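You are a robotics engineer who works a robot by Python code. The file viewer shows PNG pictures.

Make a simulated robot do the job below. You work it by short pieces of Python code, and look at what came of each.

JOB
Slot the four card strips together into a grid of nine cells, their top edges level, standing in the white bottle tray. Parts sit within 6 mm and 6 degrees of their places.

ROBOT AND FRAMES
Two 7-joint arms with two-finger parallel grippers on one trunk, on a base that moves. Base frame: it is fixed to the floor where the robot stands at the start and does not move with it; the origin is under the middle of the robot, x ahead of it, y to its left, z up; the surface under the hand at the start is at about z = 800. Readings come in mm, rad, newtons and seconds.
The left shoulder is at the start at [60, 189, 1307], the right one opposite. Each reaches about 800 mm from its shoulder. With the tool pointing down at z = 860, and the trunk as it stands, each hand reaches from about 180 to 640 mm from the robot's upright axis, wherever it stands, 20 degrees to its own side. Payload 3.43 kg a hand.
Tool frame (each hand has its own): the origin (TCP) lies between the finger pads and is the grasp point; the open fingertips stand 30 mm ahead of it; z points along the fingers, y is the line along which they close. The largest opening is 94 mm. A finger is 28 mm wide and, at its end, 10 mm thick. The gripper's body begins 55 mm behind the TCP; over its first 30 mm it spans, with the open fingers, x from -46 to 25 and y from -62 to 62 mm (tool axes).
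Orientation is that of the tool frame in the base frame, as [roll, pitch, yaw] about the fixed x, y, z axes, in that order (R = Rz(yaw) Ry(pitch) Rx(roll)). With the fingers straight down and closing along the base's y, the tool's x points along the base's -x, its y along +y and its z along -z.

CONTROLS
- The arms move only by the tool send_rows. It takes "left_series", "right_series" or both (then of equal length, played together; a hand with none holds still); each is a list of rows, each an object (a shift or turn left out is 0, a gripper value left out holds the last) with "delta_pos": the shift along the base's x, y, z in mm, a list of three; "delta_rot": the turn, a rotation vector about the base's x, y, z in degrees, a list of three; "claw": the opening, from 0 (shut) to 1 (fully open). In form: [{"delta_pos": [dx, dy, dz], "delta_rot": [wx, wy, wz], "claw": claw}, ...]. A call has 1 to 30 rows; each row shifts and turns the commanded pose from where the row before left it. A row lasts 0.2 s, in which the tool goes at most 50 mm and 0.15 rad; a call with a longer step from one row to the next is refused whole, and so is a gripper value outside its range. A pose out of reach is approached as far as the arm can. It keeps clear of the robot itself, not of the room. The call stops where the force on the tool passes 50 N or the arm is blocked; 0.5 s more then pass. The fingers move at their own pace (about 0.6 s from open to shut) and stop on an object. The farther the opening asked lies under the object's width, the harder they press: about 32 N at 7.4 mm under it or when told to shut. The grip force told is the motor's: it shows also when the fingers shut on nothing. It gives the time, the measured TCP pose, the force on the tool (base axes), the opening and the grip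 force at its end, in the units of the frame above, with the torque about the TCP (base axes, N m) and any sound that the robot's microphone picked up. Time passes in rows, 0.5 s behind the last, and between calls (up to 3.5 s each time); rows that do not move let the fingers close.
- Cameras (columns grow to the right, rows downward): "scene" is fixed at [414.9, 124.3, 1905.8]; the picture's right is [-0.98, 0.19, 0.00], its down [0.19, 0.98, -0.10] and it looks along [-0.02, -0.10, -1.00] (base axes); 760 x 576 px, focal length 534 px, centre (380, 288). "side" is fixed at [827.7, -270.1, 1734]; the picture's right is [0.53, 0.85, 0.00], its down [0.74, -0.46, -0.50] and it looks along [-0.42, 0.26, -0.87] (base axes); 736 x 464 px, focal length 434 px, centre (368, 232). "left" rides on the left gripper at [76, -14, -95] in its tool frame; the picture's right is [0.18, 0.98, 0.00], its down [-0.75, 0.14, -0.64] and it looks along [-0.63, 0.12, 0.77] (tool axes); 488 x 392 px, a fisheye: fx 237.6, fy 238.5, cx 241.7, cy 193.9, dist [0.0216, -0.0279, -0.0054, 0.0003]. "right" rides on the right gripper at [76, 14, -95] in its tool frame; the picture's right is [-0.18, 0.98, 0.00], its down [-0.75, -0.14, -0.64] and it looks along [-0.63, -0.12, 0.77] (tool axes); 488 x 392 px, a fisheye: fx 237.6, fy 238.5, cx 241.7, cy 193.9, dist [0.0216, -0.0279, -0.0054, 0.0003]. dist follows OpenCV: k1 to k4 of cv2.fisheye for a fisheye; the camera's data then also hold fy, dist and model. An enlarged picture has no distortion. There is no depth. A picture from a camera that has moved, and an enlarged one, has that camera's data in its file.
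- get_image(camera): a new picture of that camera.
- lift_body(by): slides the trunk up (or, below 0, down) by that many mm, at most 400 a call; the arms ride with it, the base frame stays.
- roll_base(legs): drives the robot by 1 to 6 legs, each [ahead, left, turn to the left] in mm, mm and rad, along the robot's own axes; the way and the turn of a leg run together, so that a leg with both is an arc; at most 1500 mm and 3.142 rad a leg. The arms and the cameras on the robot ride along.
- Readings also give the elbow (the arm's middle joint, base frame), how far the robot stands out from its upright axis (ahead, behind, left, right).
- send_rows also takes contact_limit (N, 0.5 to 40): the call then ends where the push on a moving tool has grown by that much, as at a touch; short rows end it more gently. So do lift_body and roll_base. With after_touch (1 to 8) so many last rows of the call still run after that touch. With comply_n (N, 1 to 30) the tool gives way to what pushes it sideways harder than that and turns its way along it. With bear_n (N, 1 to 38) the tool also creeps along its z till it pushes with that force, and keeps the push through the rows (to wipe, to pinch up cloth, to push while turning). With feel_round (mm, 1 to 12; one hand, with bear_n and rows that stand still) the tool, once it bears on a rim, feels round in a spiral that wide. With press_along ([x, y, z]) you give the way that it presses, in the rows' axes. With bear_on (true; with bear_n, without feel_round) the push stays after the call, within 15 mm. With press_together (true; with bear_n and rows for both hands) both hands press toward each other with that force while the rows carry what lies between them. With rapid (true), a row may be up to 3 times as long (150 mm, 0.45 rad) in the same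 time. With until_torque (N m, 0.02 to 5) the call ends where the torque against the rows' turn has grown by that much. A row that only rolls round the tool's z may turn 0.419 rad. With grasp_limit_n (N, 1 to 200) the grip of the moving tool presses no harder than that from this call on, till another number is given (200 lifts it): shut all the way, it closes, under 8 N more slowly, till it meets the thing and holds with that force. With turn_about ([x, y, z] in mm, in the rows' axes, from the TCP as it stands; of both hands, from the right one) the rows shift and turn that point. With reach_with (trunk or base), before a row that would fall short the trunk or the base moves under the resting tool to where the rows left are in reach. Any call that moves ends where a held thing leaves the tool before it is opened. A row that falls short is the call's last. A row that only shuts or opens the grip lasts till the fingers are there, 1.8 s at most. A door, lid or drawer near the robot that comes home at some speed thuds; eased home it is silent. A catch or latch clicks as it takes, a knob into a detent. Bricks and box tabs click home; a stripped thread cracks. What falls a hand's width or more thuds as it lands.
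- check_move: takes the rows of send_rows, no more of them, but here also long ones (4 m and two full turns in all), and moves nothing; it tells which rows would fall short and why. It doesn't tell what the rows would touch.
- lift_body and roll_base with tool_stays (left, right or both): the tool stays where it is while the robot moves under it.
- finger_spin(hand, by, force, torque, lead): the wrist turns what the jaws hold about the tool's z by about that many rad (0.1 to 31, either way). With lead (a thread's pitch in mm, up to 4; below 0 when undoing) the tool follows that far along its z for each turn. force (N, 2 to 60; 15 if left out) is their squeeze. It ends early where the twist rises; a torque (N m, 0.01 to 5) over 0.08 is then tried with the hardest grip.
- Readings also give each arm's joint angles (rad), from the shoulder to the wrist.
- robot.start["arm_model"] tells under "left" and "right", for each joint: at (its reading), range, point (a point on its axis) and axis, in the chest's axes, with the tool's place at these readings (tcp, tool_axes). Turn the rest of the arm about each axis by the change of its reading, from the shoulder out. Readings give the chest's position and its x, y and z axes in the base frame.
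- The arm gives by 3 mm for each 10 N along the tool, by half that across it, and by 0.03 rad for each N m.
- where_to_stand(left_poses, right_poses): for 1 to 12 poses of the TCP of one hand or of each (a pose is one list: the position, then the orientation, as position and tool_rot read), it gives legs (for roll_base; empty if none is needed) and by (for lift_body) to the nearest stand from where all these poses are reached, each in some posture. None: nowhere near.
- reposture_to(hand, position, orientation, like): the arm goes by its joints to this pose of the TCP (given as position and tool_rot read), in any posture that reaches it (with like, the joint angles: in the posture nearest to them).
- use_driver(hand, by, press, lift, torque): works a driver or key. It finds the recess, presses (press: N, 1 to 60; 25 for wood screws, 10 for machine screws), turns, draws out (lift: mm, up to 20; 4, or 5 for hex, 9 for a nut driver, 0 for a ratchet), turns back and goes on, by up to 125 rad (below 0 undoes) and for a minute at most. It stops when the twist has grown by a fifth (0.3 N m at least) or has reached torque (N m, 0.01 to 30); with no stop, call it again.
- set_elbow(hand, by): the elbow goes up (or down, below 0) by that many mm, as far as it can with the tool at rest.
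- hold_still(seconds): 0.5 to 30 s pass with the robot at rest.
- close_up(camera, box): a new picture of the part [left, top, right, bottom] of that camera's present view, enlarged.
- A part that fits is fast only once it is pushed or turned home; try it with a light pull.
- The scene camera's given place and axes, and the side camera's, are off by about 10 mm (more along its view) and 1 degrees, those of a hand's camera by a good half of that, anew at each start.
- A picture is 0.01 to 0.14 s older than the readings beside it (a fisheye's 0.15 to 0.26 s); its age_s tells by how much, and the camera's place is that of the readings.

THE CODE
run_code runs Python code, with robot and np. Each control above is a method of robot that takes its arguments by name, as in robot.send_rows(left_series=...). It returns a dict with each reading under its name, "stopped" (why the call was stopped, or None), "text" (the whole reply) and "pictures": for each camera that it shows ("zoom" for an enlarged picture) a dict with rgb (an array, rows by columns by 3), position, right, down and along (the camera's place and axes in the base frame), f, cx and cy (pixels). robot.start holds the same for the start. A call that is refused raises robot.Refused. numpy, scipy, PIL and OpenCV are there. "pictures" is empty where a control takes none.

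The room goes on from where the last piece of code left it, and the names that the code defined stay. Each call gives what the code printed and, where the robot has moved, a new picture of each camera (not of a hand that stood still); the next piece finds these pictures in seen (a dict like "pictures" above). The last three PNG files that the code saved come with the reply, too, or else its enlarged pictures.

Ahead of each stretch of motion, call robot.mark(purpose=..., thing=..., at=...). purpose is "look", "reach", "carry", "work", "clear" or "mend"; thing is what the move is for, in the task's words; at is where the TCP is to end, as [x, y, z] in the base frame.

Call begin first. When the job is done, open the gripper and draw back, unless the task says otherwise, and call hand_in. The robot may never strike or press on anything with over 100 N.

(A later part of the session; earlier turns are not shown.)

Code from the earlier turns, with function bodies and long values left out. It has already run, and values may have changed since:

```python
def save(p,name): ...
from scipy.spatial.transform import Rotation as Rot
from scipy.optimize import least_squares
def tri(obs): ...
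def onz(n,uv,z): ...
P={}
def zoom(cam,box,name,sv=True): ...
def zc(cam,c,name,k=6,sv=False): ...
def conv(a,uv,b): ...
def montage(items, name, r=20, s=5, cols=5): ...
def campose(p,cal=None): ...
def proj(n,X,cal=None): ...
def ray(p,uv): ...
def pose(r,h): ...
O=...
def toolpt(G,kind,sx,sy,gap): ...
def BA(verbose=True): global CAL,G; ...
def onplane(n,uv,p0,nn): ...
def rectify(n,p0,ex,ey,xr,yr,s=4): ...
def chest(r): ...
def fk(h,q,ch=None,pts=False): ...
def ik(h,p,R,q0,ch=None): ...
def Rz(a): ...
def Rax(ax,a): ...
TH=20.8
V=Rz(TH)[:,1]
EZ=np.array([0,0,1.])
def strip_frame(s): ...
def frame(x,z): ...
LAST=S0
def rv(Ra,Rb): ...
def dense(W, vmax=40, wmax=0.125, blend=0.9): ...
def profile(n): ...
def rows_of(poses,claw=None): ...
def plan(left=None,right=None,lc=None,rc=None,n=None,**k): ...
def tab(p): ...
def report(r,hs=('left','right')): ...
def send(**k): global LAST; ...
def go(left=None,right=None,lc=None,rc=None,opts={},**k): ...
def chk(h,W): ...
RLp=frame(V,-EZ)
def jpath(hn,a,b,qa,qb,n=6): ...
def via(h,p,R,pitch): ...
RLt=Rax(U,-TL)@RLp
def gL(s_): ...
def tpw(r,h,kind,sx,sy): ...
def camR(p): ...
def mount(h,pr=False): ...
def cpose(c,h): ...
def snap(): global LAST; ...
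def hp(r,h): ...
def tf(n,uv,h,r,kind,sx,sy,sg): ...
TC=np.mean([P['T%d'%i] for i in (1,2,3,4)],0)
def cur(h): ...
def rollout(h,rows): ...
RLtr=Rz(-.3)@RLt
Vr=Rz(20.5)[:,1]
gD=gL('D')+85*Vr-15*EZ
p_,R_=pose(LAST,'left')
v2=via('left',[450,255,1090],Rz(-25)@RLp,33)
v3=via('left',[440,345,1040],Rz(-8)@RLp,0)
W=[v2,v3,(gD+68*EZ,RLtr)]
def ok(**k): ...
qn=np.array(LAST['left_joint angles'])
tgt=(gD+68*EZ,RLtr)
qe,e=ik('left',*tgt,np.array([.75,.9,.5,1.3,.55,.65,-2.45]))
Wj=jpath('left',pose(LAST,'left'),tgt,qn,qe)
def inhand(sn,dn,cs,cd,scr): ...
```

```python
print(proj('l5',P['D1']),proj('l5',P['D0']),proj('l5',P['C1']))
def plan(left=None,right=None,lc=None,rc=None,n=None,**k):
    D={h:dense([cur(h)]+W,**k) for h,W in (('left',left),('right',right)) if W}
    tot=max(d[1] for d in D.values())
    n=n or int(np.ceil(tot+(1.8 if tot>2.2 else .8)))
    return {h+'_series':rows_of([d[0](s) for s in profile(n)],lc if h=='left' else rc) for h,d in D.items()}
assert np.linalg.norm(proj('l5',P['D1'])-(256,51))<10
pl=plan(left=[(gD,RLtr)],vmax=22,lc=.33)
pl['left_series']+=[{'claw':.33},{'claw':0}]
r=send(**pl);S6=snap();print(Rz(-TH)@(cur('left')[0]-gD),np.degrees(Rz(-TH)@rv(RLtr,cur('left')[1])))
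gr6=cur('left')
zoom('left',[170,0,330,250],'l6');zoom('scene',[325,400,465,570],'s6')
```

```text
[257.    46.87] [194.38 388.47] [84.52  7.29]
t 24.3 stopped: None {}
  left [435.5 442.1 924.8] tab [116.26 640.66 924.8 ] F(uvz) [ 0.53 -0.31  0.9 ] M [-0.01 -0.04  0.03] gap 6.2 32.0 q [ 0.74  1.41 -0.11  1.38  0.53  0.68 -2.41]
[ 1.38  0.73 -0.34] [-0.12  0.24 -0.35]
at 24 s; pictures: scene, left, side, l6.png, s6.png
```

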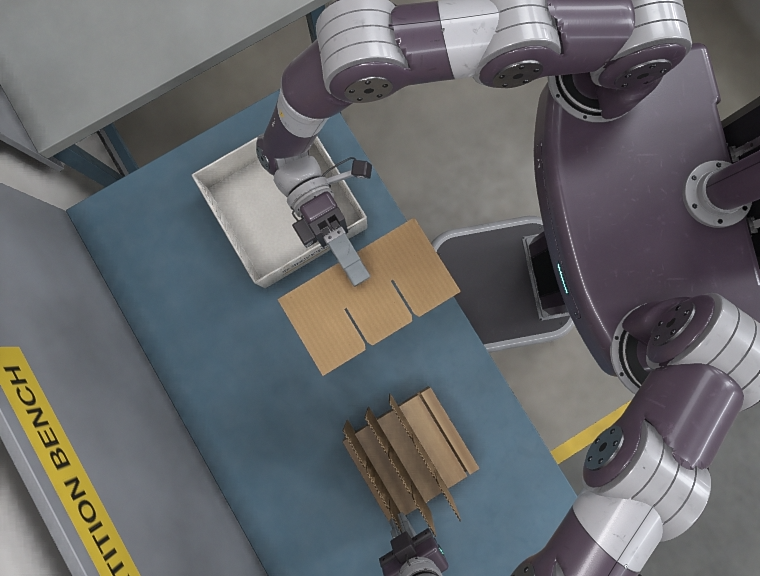

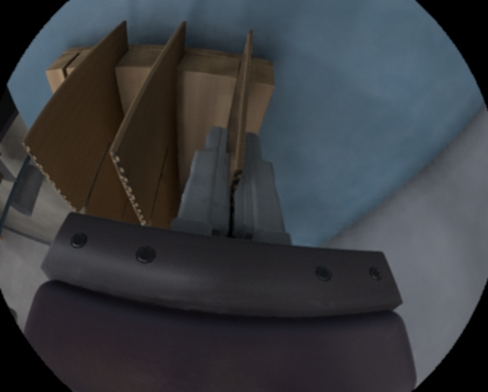

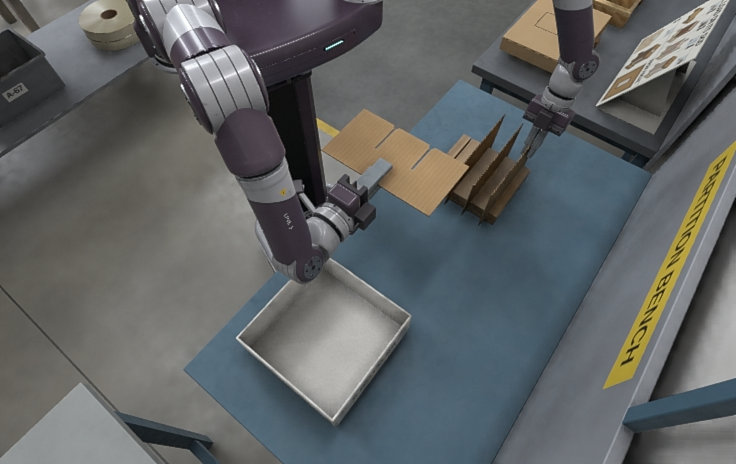

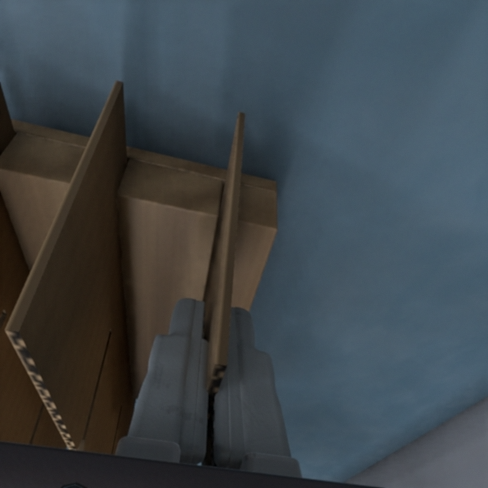

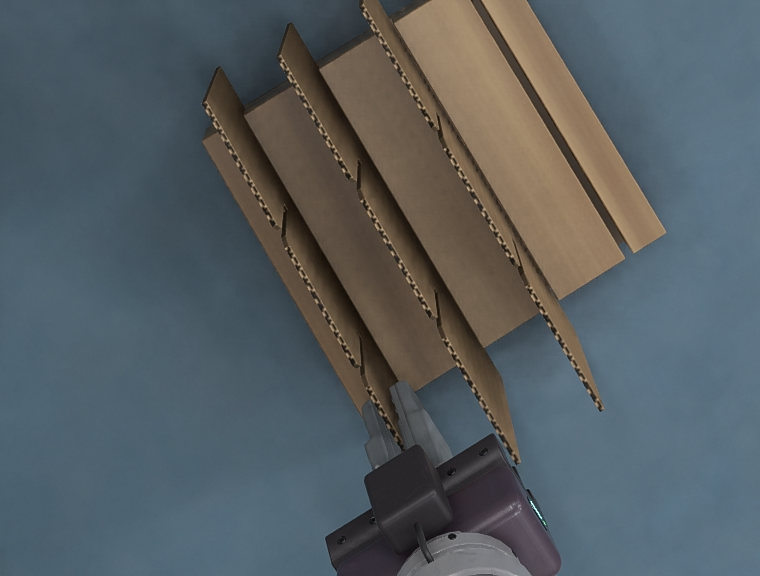

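```python
def left_inhand(s_,gr):
    p,R=gr;c=(gL(s_)-p)@R;c[1]=0;h=EZ@R;h[1]=0;h/=np.linalg.norm(h);n=np.array([0,1.,0])
    return c,np.column_stack([n,np.cross(h,n),h])      # top centre, axes (normal,length,up) in the tool
HL=left_inhand('D',gr6);print(HL)
TH=20.72;U=Rz(TH)[:,0];V=Rz(TH)[:,1];RT=Rz(TH);RRt=frame(-U,-EZ)
def W_(u,v,z): return TC+u*U+v*V+z*EZ
def left_for(u,v,ztop,H=None):
    c,Rs=H or HL;R=RT@Rs.T;return W_(u,v,ztop)-R@c,R
p_,R_=cur('left')
WL=[(p_+55*EZ,R_),(p_+95*EZ-25*Vr,R_),(left_for(40,90,1040)[0],left_for(40,0,0)[1]),left_for(40,0,1030)]
waitR=(W_(-100,-170,1075),RRt)
WR=[via('right',[490,-280,1105],RRt,40),waitR]
print(ok(left=WL,right=WR))
pl=plan(left=WL,right=WR)
gx,gz=np.meshgrid(np.linspace(-117.5,117.5,9),np.linspace(0,130,5));gx=gx.ravel();gz=gz.ravel()
for (p,R),(p2,R2) in zip(rollout('left',pl['left_series']),rollout('right',pl['right_series'])):
    a=p+(HL[0]+np.c_[0*gx,gx,-gz]@HL[1].T)@R.T;b=p2+np.c_[gx,0*gx,gz-13]@R2.T
    print(tab(p),tab(p2),np.linalg.norm(a[:,None]-b[None],axis=2).min().round(),b[:,2].min().round())
```

```text
(array([-85.79,   0.  ,  15.1 ]), array([[ 0.  ,  0.94, -0.34],
       [ 1.  ,  0.  ,  0.  ],
       [ 0.  , -0.34, -0.94]]))
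right hand would fall short: row 21, 22, 23 (row 21: joint 5 at its end (1 is at the shoulder); short by 9.0 mm and 0.052 rad; ano
[115.37 640.82 924.8 ] [ -43.39  220.83 1111.2 ] 201.0 1111.0
[115.37 640.82 934.87] [ -44.38  214.99 1111.06] 194.0 1105.0
[115.37 640.31 956.29] [ -46.5   202.5  1110.76] 181.0 1092.0
[115.34 633.93 983.23] [ -49.32  185.84 1110.35] 170.0 1075.0
[ 114.52  620.48 1004.84] [ -52.14  169.18 1109.95] 164.0 1057.0
[ 111.99  598.58 1016.86] [ -54.96  152.52 1109.54] 159.0 1041.0
[ 107.76  571.94 1020.34] [ -57.78  135.86 1109.14] 154.0 1025.0
[ 102.9   543.59 1020.7 ] [ -60.6   119.2  1108.74] 150.0 1010.0
[  98.05  515.24 1021.05] [ -63.42  102.54 1108.33] 146.0 996.0
[  93.19  486.89 1021.4 ] [ -66.24   85.88 1107.93] 144.0 983.0
[  88.34  458.55 1021.75] [ -69.06   69.22 1107.52] 142.0 972.0
[  83.49  430.2  1022.1 ] [ -71.88   52.56 1107.12] 141.0 963.0
[  78.63  401.85 1022.45] [ -74.7    35.89 1106.72] 140.0 956.0
[  73.78  373.5  1022.8 ] [ -77.52   19.23 1106.31] 139.0 951.0
[  68.92  345.15 1023.15] [ -80.34    2.57 1105.91] 138.0 947.0
[  64.07  316.8  1023.51] [ -83.17  -14.09 1105.5 ] 137.0 946.0
[  59.21  288.46 1023.86] [ -85.99  -30.75 1105.1 ] 135.0 947.0
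[  54.36  260.11 1024.21] [ -88.71  -47.78 1104.2 ] 131.0 949.0
[  49.5   231.76 1024.56] [ -91.02  -66.48 1101.1 ] 121.0 948.0
[  44.81  203.4  1024.79] [ -92.96  -86.64 1096.05] 106.0 946.0
[  41.61  174.97 1023.94] [ -94.86 -106.95 1090.81] 92.0 945.0
[  40.14  146.46 1021.84] [ -96.76 -127.26 1085.56] 80.0 947.0
[  40.03  117.88 1018.74] [ -98.66 -147.58 1080.31] 68.0 951.0
[  40.03   96.44 1016.36] [-100.08 -162.81 1076.38] 61.0 955.0
[  40.03   86.43 1015.25] [-100.75 -169.92 1074.54] 59.0 958.0
at 24 s; pictures: scene, side
```

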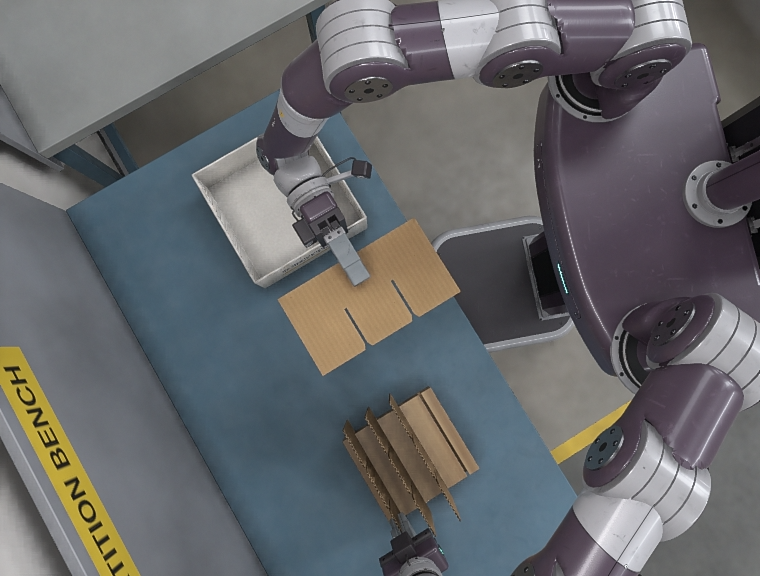

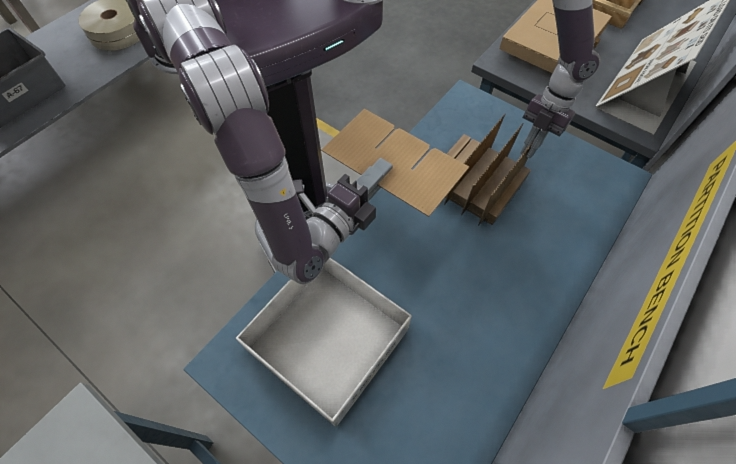

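```python
good=None
for pos,pt in [([510,-390,1100],45),([510,-400,1100],45),([500,-410,1100],40),([520,-420,1100],50)]:
    WR=[via('right',pos,RRt,pt),waitR];t=ok(left=WL,right=WR);print(pos,t)
    if t.startswith('every'): good=WR;break
robot.mark(purpose='carry',thing='second card strip',at=left_for(40,0,931)[0].tolist())
if good:
    go(left=WL,right=good);S7=snap()
    zoom('scene',[180,100,380,320],'s7');zoom('side',[225,240,435,464],'d7');zoom('left',[130,0,360,250],'l7')
```

```text
[510, -390, 1100] every row is in reach
t 30.9 stopped: None {}
  left [ 559.4 -106.5 1015.7] tab [  37.16   83.87 1015.7 ] F(uvz) [-0.44  0.81 -0.8 ] M [ 0.05  0.02 -0.01] gap 6.2 31.9 q [-0.45  1.32 -0.16  1.23  0.47  0.54 -1.14]
  right [ 520.6 -393.5 1072.9] tab [-100.67 -170.84 1072.9 ] F(uvz) [-0.76  0.82 -0.2 ] M [-0.02 -0.02  0.05] gap 6.3 31.8 q [ 0.42  1.06 -0.09  1.41  0.    0.76 -0.79]
  err left [-2.84 -1.88  1.04] [ 0.3  -0.19  0.05] rows 26
  err right [-0.67 -0.84 -2.1 ] [0.26 0.17 0.11] rows 26
at 31 s; pictures: scene, right, left, side, s7.png, d7.png, l7.png
```

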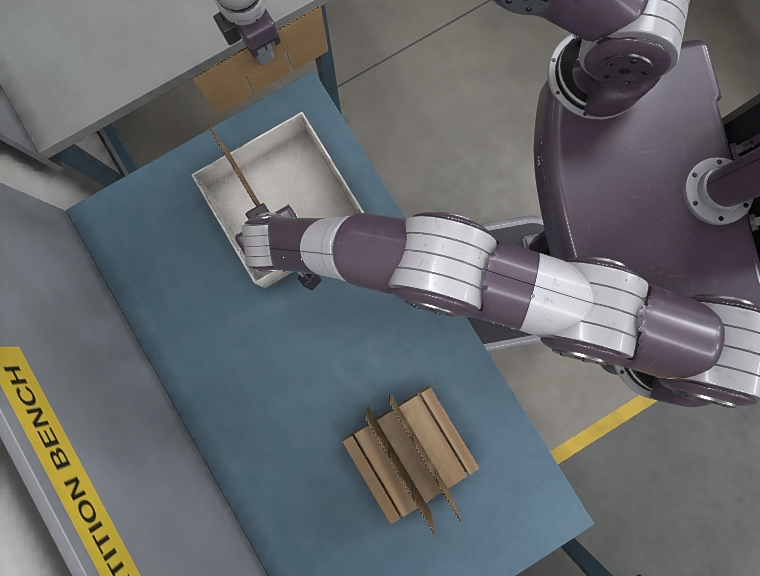

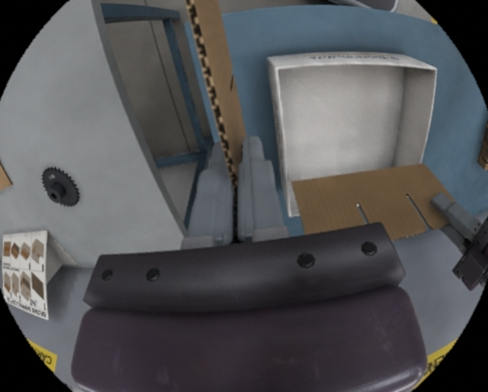

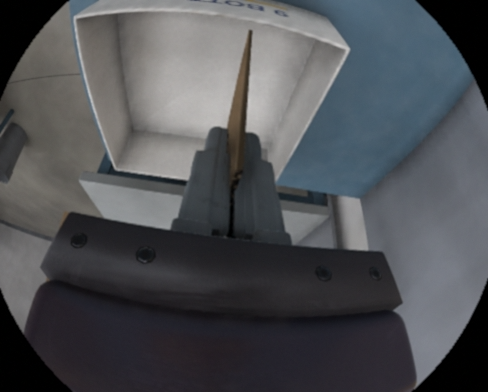

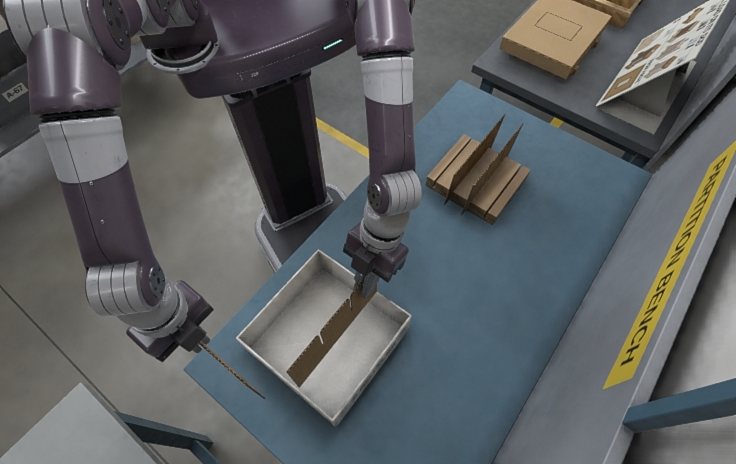

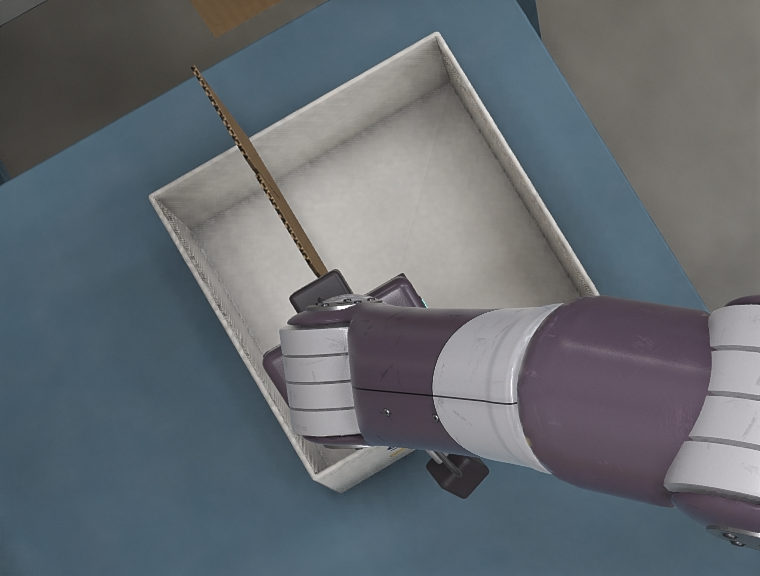

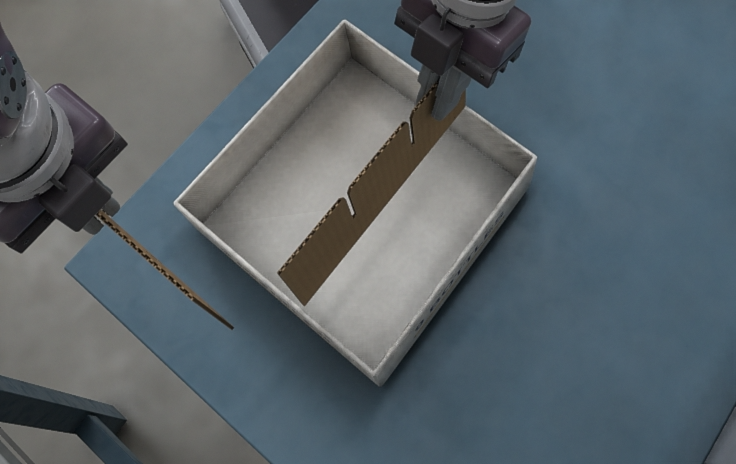

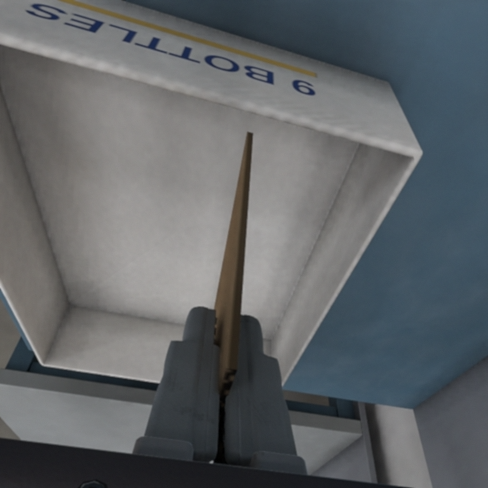

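```python
zoom('right',[262,45,445,245],'r7');zoom('left',[60,0,370,230],'l7b');zc('side',(310,355),'d7b',sv=True);zc('scene',(225,160),'s7b')
def Lpts(H=None):
    p,R=cur('left');c,Rs=H or HL
    return {k:p+R@(c+Rs@np.array(v)) for k,v in dict(t0=(0,-117.5,0),t1=(0,117.5,0),b0=(0,-117.5,-130),b1=(0,117.5,-130),s0=(0,-40,-66.5),s1=(0,40,-66.5)).items()}
for k,x in Lpts().items(): print(k,tab(x),{n:proj(n,x).round(1).tolist() for n in['r7','l7','d7b','s7b']})
for k in['T1','T2','T3','T4']: print(k,tab(P[k]),{n:proj(n,P[k]).round(1).tolist() for n in['r7','l7','l7b']})
```

```text
t0 [  37.68 -119.53 1030.18] {'r7': [74.1, 477.3], 'l7': [180.8, 525.6], 'd7b': [223.0, 336.9], 's7b': [278.7, 72.2]}
t1 [  37.62  115.47 1031.1 ] {'r7': [454.8, 436.4], 'l7': [229.4, 366.9], 'd7b': [762.4, -309.3], 's7b': [701.5, 784.2]}
b0 [  38.3  -119.02  900.18] {'r7': [42.6, 366.2], 'l7': [198.0, 395.7], 'd7b': [297.0, 428.8], 's7b': [404.9, 241.7]}
b1 [ 38.24 115.98 901.1 ] {'r7': [299.2, 329.3], 'l7': [248.5, 130.1], 'd7b': [759.7, -144.3], 's7b': [775.7, 865.3]}
s0 [ 37.98 -41.77 963.98] {'r7': [149.8, 398.7], 'l7': [198.3, 415.9], 'd7b': [440.8, 171.3], 's7b': [475.7, 380.3]}
s1 [ 37.96  38.23 964.3 ] {'r7': [253.6, 385.3], 'l7': [212.3, 350.2], 'd7b': [609.6, -34.6], 's7b': [610.0, 606.3]}
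T1 [-121.59 -121.1   887.54] {'r7': [27.6, 184.5], 'l7': [41.6, 363.4], 'l7b': [254.7, 331.7]}
T2 [-121.89  121.32  887.55] {'r7': [398.3, 108.8], 'l7': [-153.7, -8.0], 'l7b': [157.6, 147.0]}
T3 [121.7  121.19 887.61] {'r7': [262.5, 386.5], 'l7': [419.0, 148.7], 'l7b': [442.3, 224.9]}
T4 [ 121.77 -121.41  887.57] {'r7': [41.7, 415.4], 'l7': [273.7, 397.8], 'l7b': [370.1, 348.8]}
at 31 s; pictures: r7.png, l7b.png, d7b.png
```

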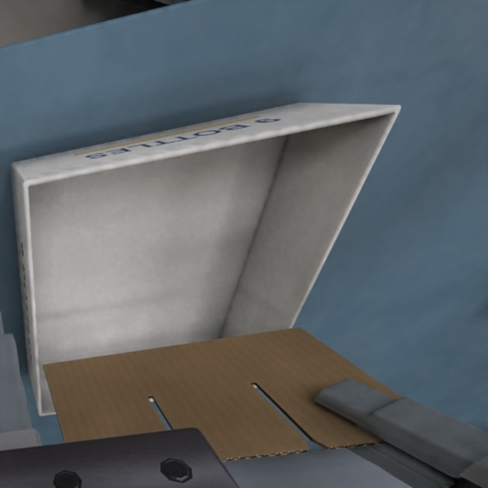

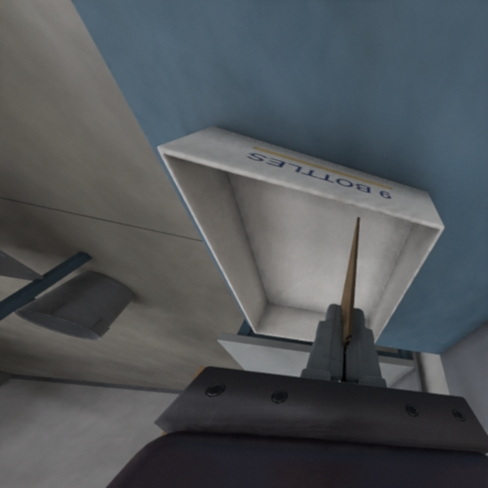

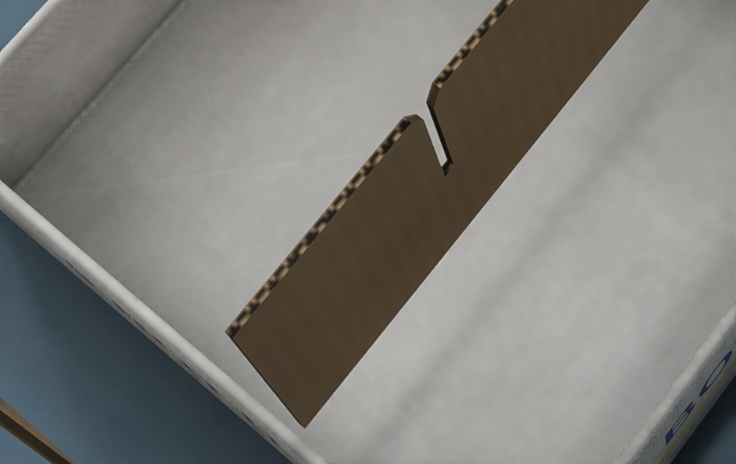

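```python
O['T1']+=[('r7',(26,183)),('l7',(41.5,363.5))];O['T2']+=[('r7',(398,107)),('l7b',(159.5,149.5))];O['T3']+=[('l7',(419,153.5))];O['T4']+=[('r7',(39.5,413.5))]
s=BA(False)
for k in['T1','T2','T3','T4']: print(k,tab(P[k]),tab(tri(O[k][:2])[0]))
print('table',P['tab'][2])
def fit_strip(obs,c0,R0,sp=3,sr=.5):
    # obs: (picture, uv, point in strip axes (normal,length,up from the top centre), sigma)
    def f(x):
        R=Rot.from_rotvec(np.radians(x[3:])).as_matrix()@R0
        return np.concatenate([(proj(n,c0+x[:3]+R@np.array(m,float))-uv)/sg for n,uv,m,sg in obs]+[x[:3]/sp,x[3:]/sr])
    s=least_squares(f,np.zeros(6));R=Rot.from_rotvec(np.radians(s.x[3:])).as_matrix()@R0;c=c0+s.x[:3]
    print('res',s.fun[:-6].round(1));print('top centre',tab(c),'rot(uvz)',np.degrees(RT.T@rv(RT,R)),'| prior',tab(c0),np.degrees(RT.T@rv(RT,R0)))
    return c,R
p,R=cur('left')
c7,R7=fit_strip([('s7',(193,66),(0,-117.5,0),1),('d7b',(229,333),(0,-117.5,0),1.3),('d7b',(305,427),(1.8,-117.5,-130),1.3),('d7',(465,105),(1.8,117.5,-130),1),
 ('r7',(43.5,364),(-1.8,-117.5,-130),1.3),('r7',(301,327.5),(-1.8,117.5,-130),1.3),('l7',(250,132),(0,117.5,-130),2)],p+R@HL[0],R@HL[1])
montage([('s7b',proj('s7b',c7+R7@[0,-117.5,0]),'t0'),('s7b',proj('s7b',c7+R7@[-1.8,-117.5,-130]),'b0'),('d7',proj('d7',c7+R7@[1.8,117.5,-130]),'b1')],'m1',cols=3)
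```

```text
T1 [-121.95 -122.27  887.39] [-121.39 -122.21  888.43]
T2 [-121.94  120.32  887.4 ] [-121.2   120.33  889.79]
T3 [122.4  119.82 887.56] [121.98 120.51 888.83]
T4 [ 121.97 -122.82  887.36] [ 122.13 -122.53  887.96]
table 797.4668541723572
res [-0.9 -0.6 -0.5 -0.1  0.1  0.   0.1  1.6  0.1  0.3  0.6 -0.2 -0.1 -1.9]
top centre [  38.38   -1.29 1030.92] rot(uvz) [ 0.26 -0.04 -0.01] | prior [  37.65   -2.03 1030.64] [ 0.22 -0.27  0.01]
at 31 s; pictures: m1.png
```

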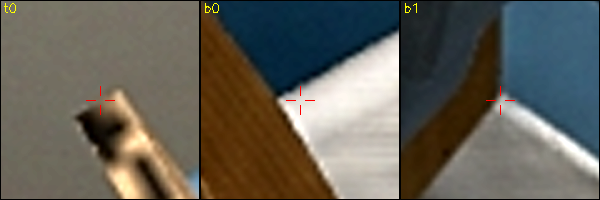

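```python
TC=np.mean([P['T%d'%i] for i in (1,2,3,4)],0);TC[2]=0
p,R=cur('left')
Rm=Rot.from_matrix([R7,R@HL[1]]).mean().as_matrix()
HL=((c7-p)@R,R.T@Rm);HL[0][1]*=.5;print(HL)
robot.mark(purpose='carry',thing='second card strip',at=left_for(40,0,931)[0].tolist())
go(left=[left_for(40,0,1023),left_for(40,0,937)],vmax=5,opts=dict(contact_limit=3));S8=snap()
print({k:tab(x) for k,x in Lpts().items()})
zoom('right',[262,45,445,245],'r8');zoom('side',[265,275,415,405],'d8');zc('scene',(250,180),'s8',sv=True)
```

```text
(array([-85.19,   0.36,  14.59]), array([[ 0.  ,  0.94, -0.34],
       [ 1.  ,  0.  ,  0.  ],
       [ 0.  , -0.34, -0.94]]))
t 35.5 stopped: None {}
  left [ 562.6 -104.9  920.7] tab [ 40.6   85.47 920.7 ] F(uvz) [ 0.28 -0.11  0.6 ] M [ 0.02 -0.01 -0.03] gap 6.2 31.9 q [-0.45  1.59 -0.14  0.96  0.5   0.52 -1.18]
  err left [ 0.95  0.47 -0.66] [-0.08  0.2   0.04] rows 21
{'t0': array([  41.06, -117.37,  936.2 ]), 't1': array([ 41.02, 117.63, 935.93]), 'b0': array([  40.69, -117.51,  806.2 ]), 'b1': array([ 40.64, 117.49, 805.93]), 's0': array([ 40.86, -39.94, 869.61]), 's1': array([ 40.84,  40.06, 869.52])}
at 36 s; pictures: scene, left, side, r8.png, d8.png, s8.png
```

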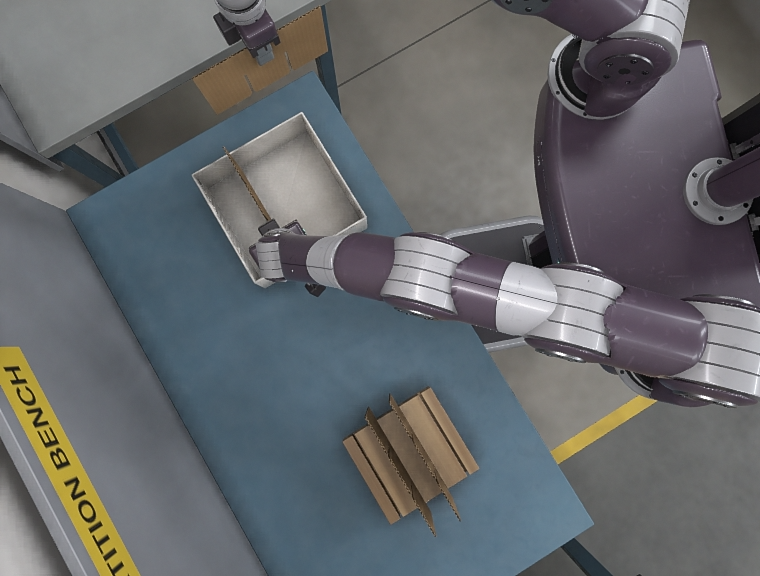

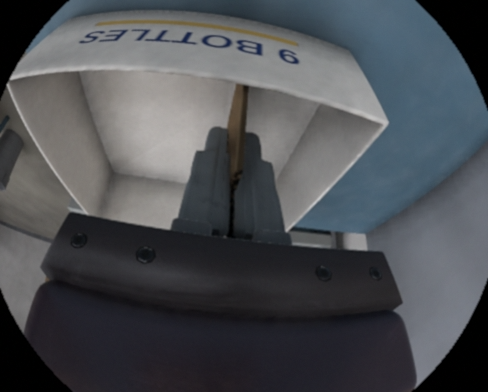

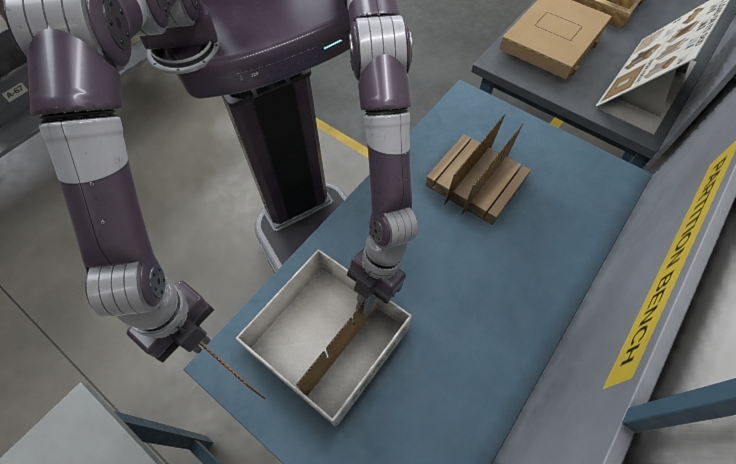

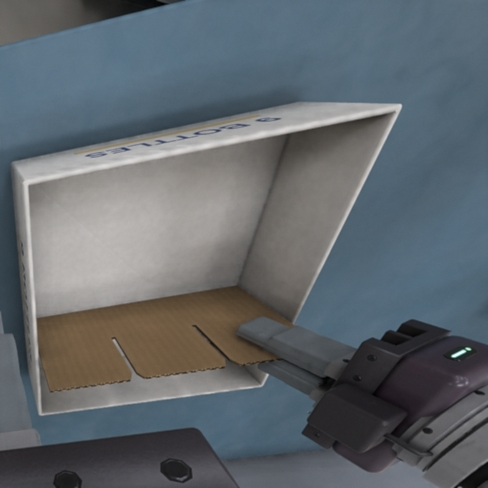

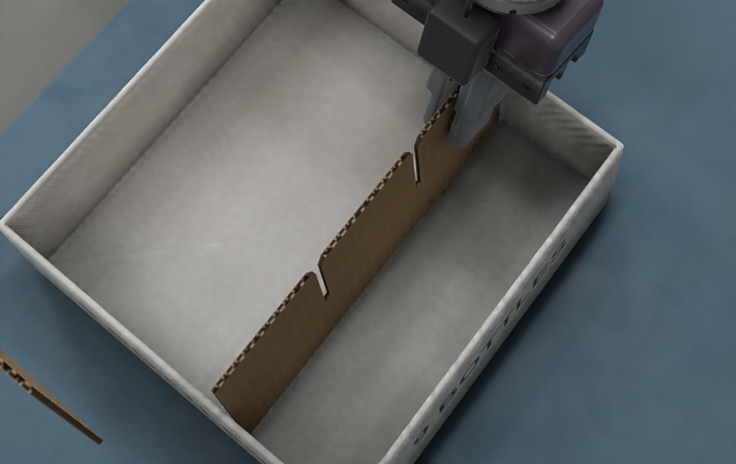

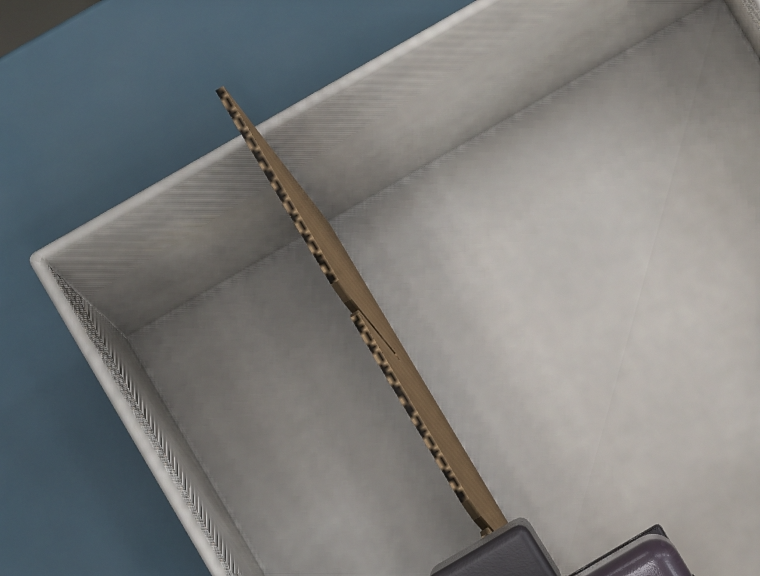

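```python
def fit_strip(obs,c0,R0,sp=3,sr=.5,Rref=None):
    # model point with None in its length entry = any point along that edge
    def one(n,uv,m,sg,c,R):
        if None in m:
            i=m.index(None);a=[0 if v is None else v for v in m];b=list(a);b[i]=-30
            a,b=proj(n,c+R@np.array(a,float)),proj(n,c+R@np.array(b,float));d=(b-a)/np.linalg.norm(b-a);e=a-uv
            return [(e[0]*d[1]-e[1]*d[0])/sg]
        return (proj(n,c+R@np.array(m,float))-uv)/sg
    def f(x):
        R=Rot.from_rotvec(np.radians(x[3:])).as_matrix()@R0
        return np.concatenate([one(*o,c0+x[:3],R) for o in obs]+[x[:3]/sp,x[3:]/sr])
    s=least_squares(f,np.zeros(6));R=Rot.from_rotvec(np.radians(s.x[3:])).as_matrix()@R0;c=c0+s.x[:3];Rr=RT if Rref is None else Rref
    print('res',s.fun[:-6].round(1));print('centre',tab(c),'rot(uvz)',np.degrees(RT.T@rv(Rr,R)),'| prior',tab(c0),np.degrees(RT.T@rv(Rr,R0)))
    return c,R
p,R=cur('left')
c8,R8=fit_strip([('s8',(220.5,88),(0,-117.5,0),1.3),('s8',(328,221),(-1.8,None,-130),1.3),('s8',(507,524),(-1.8,None,-130),1.3),('s8',(464,504),(0,None,0),1.3),
 ('d8',(215,391),(0,-117.5,0),1),('d8',(252,430),(1.8,None,-130),1),('d8',(497,123),(1.8,None,-130),1),('r8',(49,390),(0,-117.5,0),1.3),('r8',(236,285),(-1.8,117.5,-130),1.3)],p+R@HL[0],R@HL[1])
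lean=(np.degrees(RT.T@rv(RT,R8))[1]+np.degrees(RT.T@rv(RT,R@HL[1]))[1])/2
assert abs(lean)<.5
du=40-tab(c8)[0]
rows=[{'delta_pos':(du*U-1.5*EZ).tolist(),'delta_rot':(-lean*V).tolist()}]+[{'delta_pos':[0,0,-.8]}]*11
send(left_series=rows,contact_limit=1.5);S9=snap();print(LAST['text'][:300])
print({k:tab(x) for k,x in Lpts().items()})
```

```text
res [-1.1  0.8 -0.9 -1.2 -0.3 -1.6 -0.4  1.7  1.1  1.   0.4  0.5  0.2]
centre [ 41.07   0.14 935.51] rot(uvz) [-0.06  0.17 -0.12] | prior [ 41.04   0.13 936.07] [-0.06  0.17  0.01]
t 37.0 stopped: stopped in row 5 (left hand): the force on the tool changed by as much as was asked; the commanded pose now lies on the row's line, as far along as the tool got {}
  left [ 561.  -105.5  917.7] tab [ 38.89  85.47 917.7 ] F(uvz) [0.05 0.41 1.  ] M [-0.02  0.03 -0.02] gap 6.2 32.4 q [-0.45  1.6  -0.14  0.96  0.5   0.52 -1.18]
time: 37.0
left_position: [561.0, -105.5, 917.7]
left_tool_rot: [-3.14, 0.353, 1.934]
left_force: [-0.1, 0.4, 1.0]
left_moment: [-0.03, 0.02, -0.02]
left_finger_gap: 6.2
left_finger_force: 32.4
left_joint angles: [-0.445, 1.597, -0.136, 0.956, 0.504, 0.518, -1.178]
left_elbow: [348.4, 49.4, 1291.4]

{'t0': array([  39.33, -117.01,  933.35]), 't1': array([ 39.12, 117.99, 933.07]), 'b0': array([  38.84, -117.16,  803.35]), 'b1': array([ 38.63, 117.83, 803.07]), 's0': array([ 39.01, -39.59, 866.76]), 's1': array([ 38.94,  40.41, 866.66])}
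at 37 s; pictures: scene, side
```

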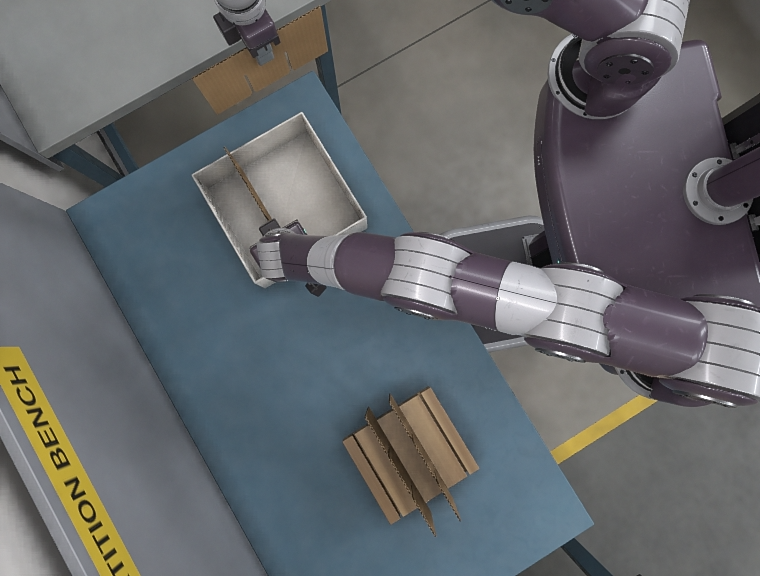

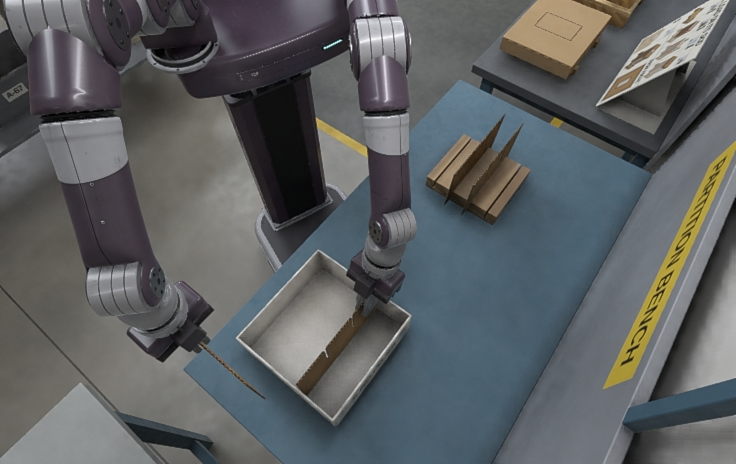

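```python
def hold(t=.5):
    global LAST
    r=robot.hold_still(seconds=t);LAST={**{a:b for a,b in LAST.items() if a.startswith(('left_','right_'))},**r};report(LAST);print([l for l in r['text'].split('\n') if 'mean' in l]);return snap()
hold(.8)
print({k:tab(x) for k,x in Lpts().items()})
zoom('side',[265,275,415,405],'d9');zc('scene',(250,180),'s9',sv=True)
```

```text
t 37.8 stopped: None {}
  left [ 560.9 -105.2  917.8] tab [ 38.9   85.79 917.8 ] F(uvz) [ 0.1  -0.57  0.7 ] M [0.04 0.05 0.  ] gap 6.2 31.2 q [-0.45  1.59 -0.13  0.96  0.51  0.51 -1.18]
  right [ 520.6 -393.6 1073.9] tab [-100.83 -169.7  1073.9 ] F(uvz) [-0.59 -0.42  0.1 ] M [-0.02  0.02  0.02] gap 6.3 32.0 q [ 0.42  1.06 -0.09  1.41  0.    0.76 -0.79]
['left_mean force: [-0.33, -0.22, 0.8]', 'right_mean force: [-0.21, -0.19, 0.01]']
{'t0': array([  39.14, -116.75,  933.39]), 't1': array([ 38.89, 118.25, 933.16]), 'b0': array([  39.4 , -116.88,  803.39]), 'b1': array([ 39.14, 118.12, 803.16]), 's0': array([ 39.19, -39.31, 866.81]), 's1': array([ 39.1 ,  40.69, 866.73])}
at 38 s; pictures: scene, side, d9.png, s9.png
```

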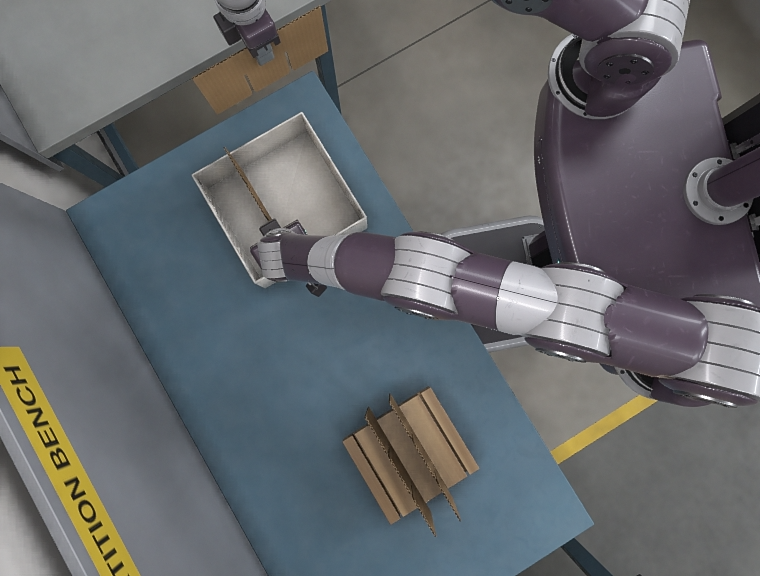

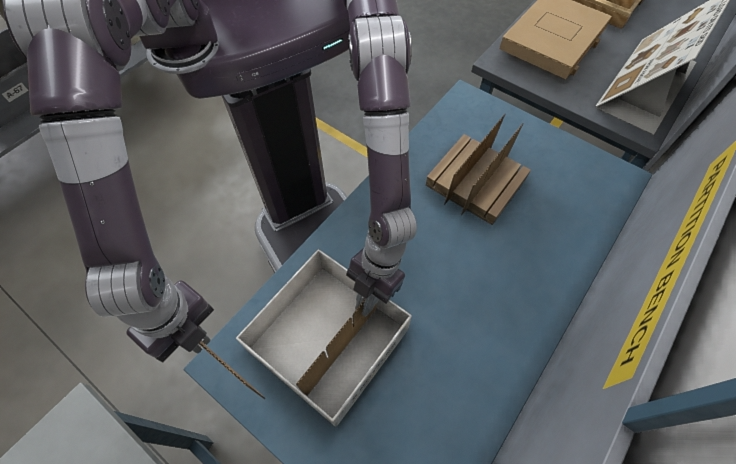

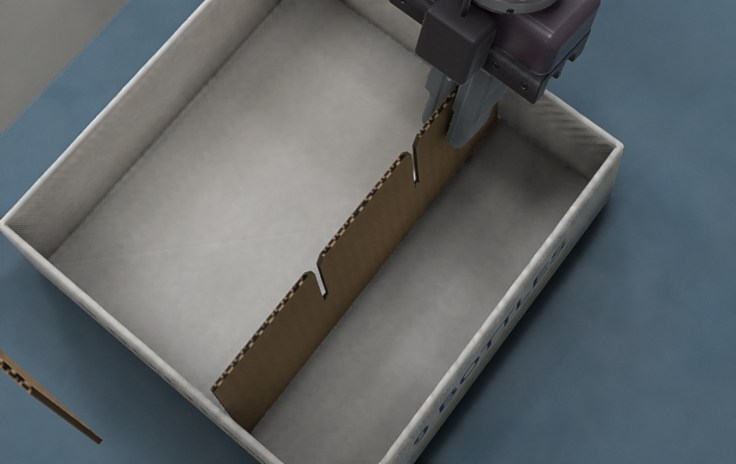

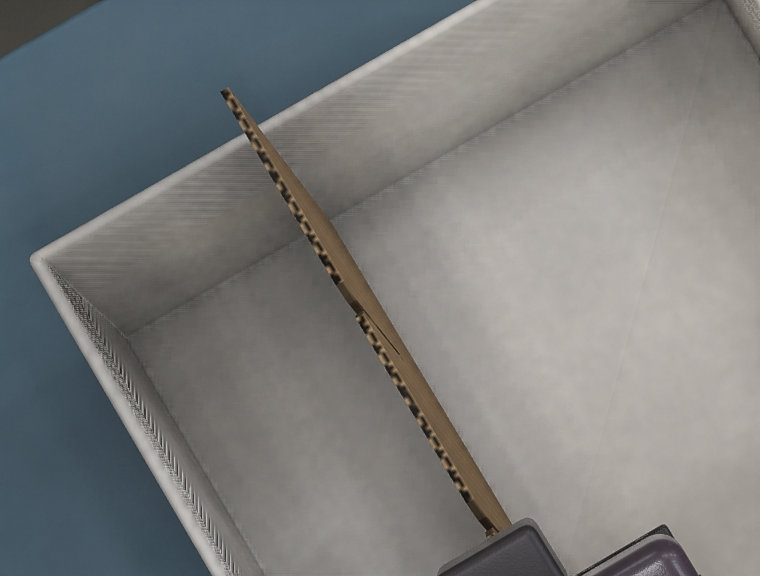

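```python
zoom('left',[185,75,295,245],'l9',sv=False)
robot.mark(purpose='clear',thing='second card strip',at=(cur('left')[0]+60*EZ+40*V).tolist())
send(left_series=[{'claw':.16}]+[{}]*5);S10=snap()
zoom('left',[185,75,295,245],'l10');zoom('side',[265,275,415,405],'d10');zc('scene',(250,180),'s10',sv=True)
```

```text
t 39.3 stopped: None {}
  left [ 561.6 -105.2  918.2] tab [ 39.56  85.54 918.2 ] F(uvz) [ 0.77 -0.51 -1.2 ] M [ 0.01 -0.03 -0.01] gap 15.3 0.1 q [-0.45  1.6  -0.14  0.96  0.5   0.51 -1.18]
at 39 s; pictures: scene, left, side, l10.png, d10.png, s10.png
```

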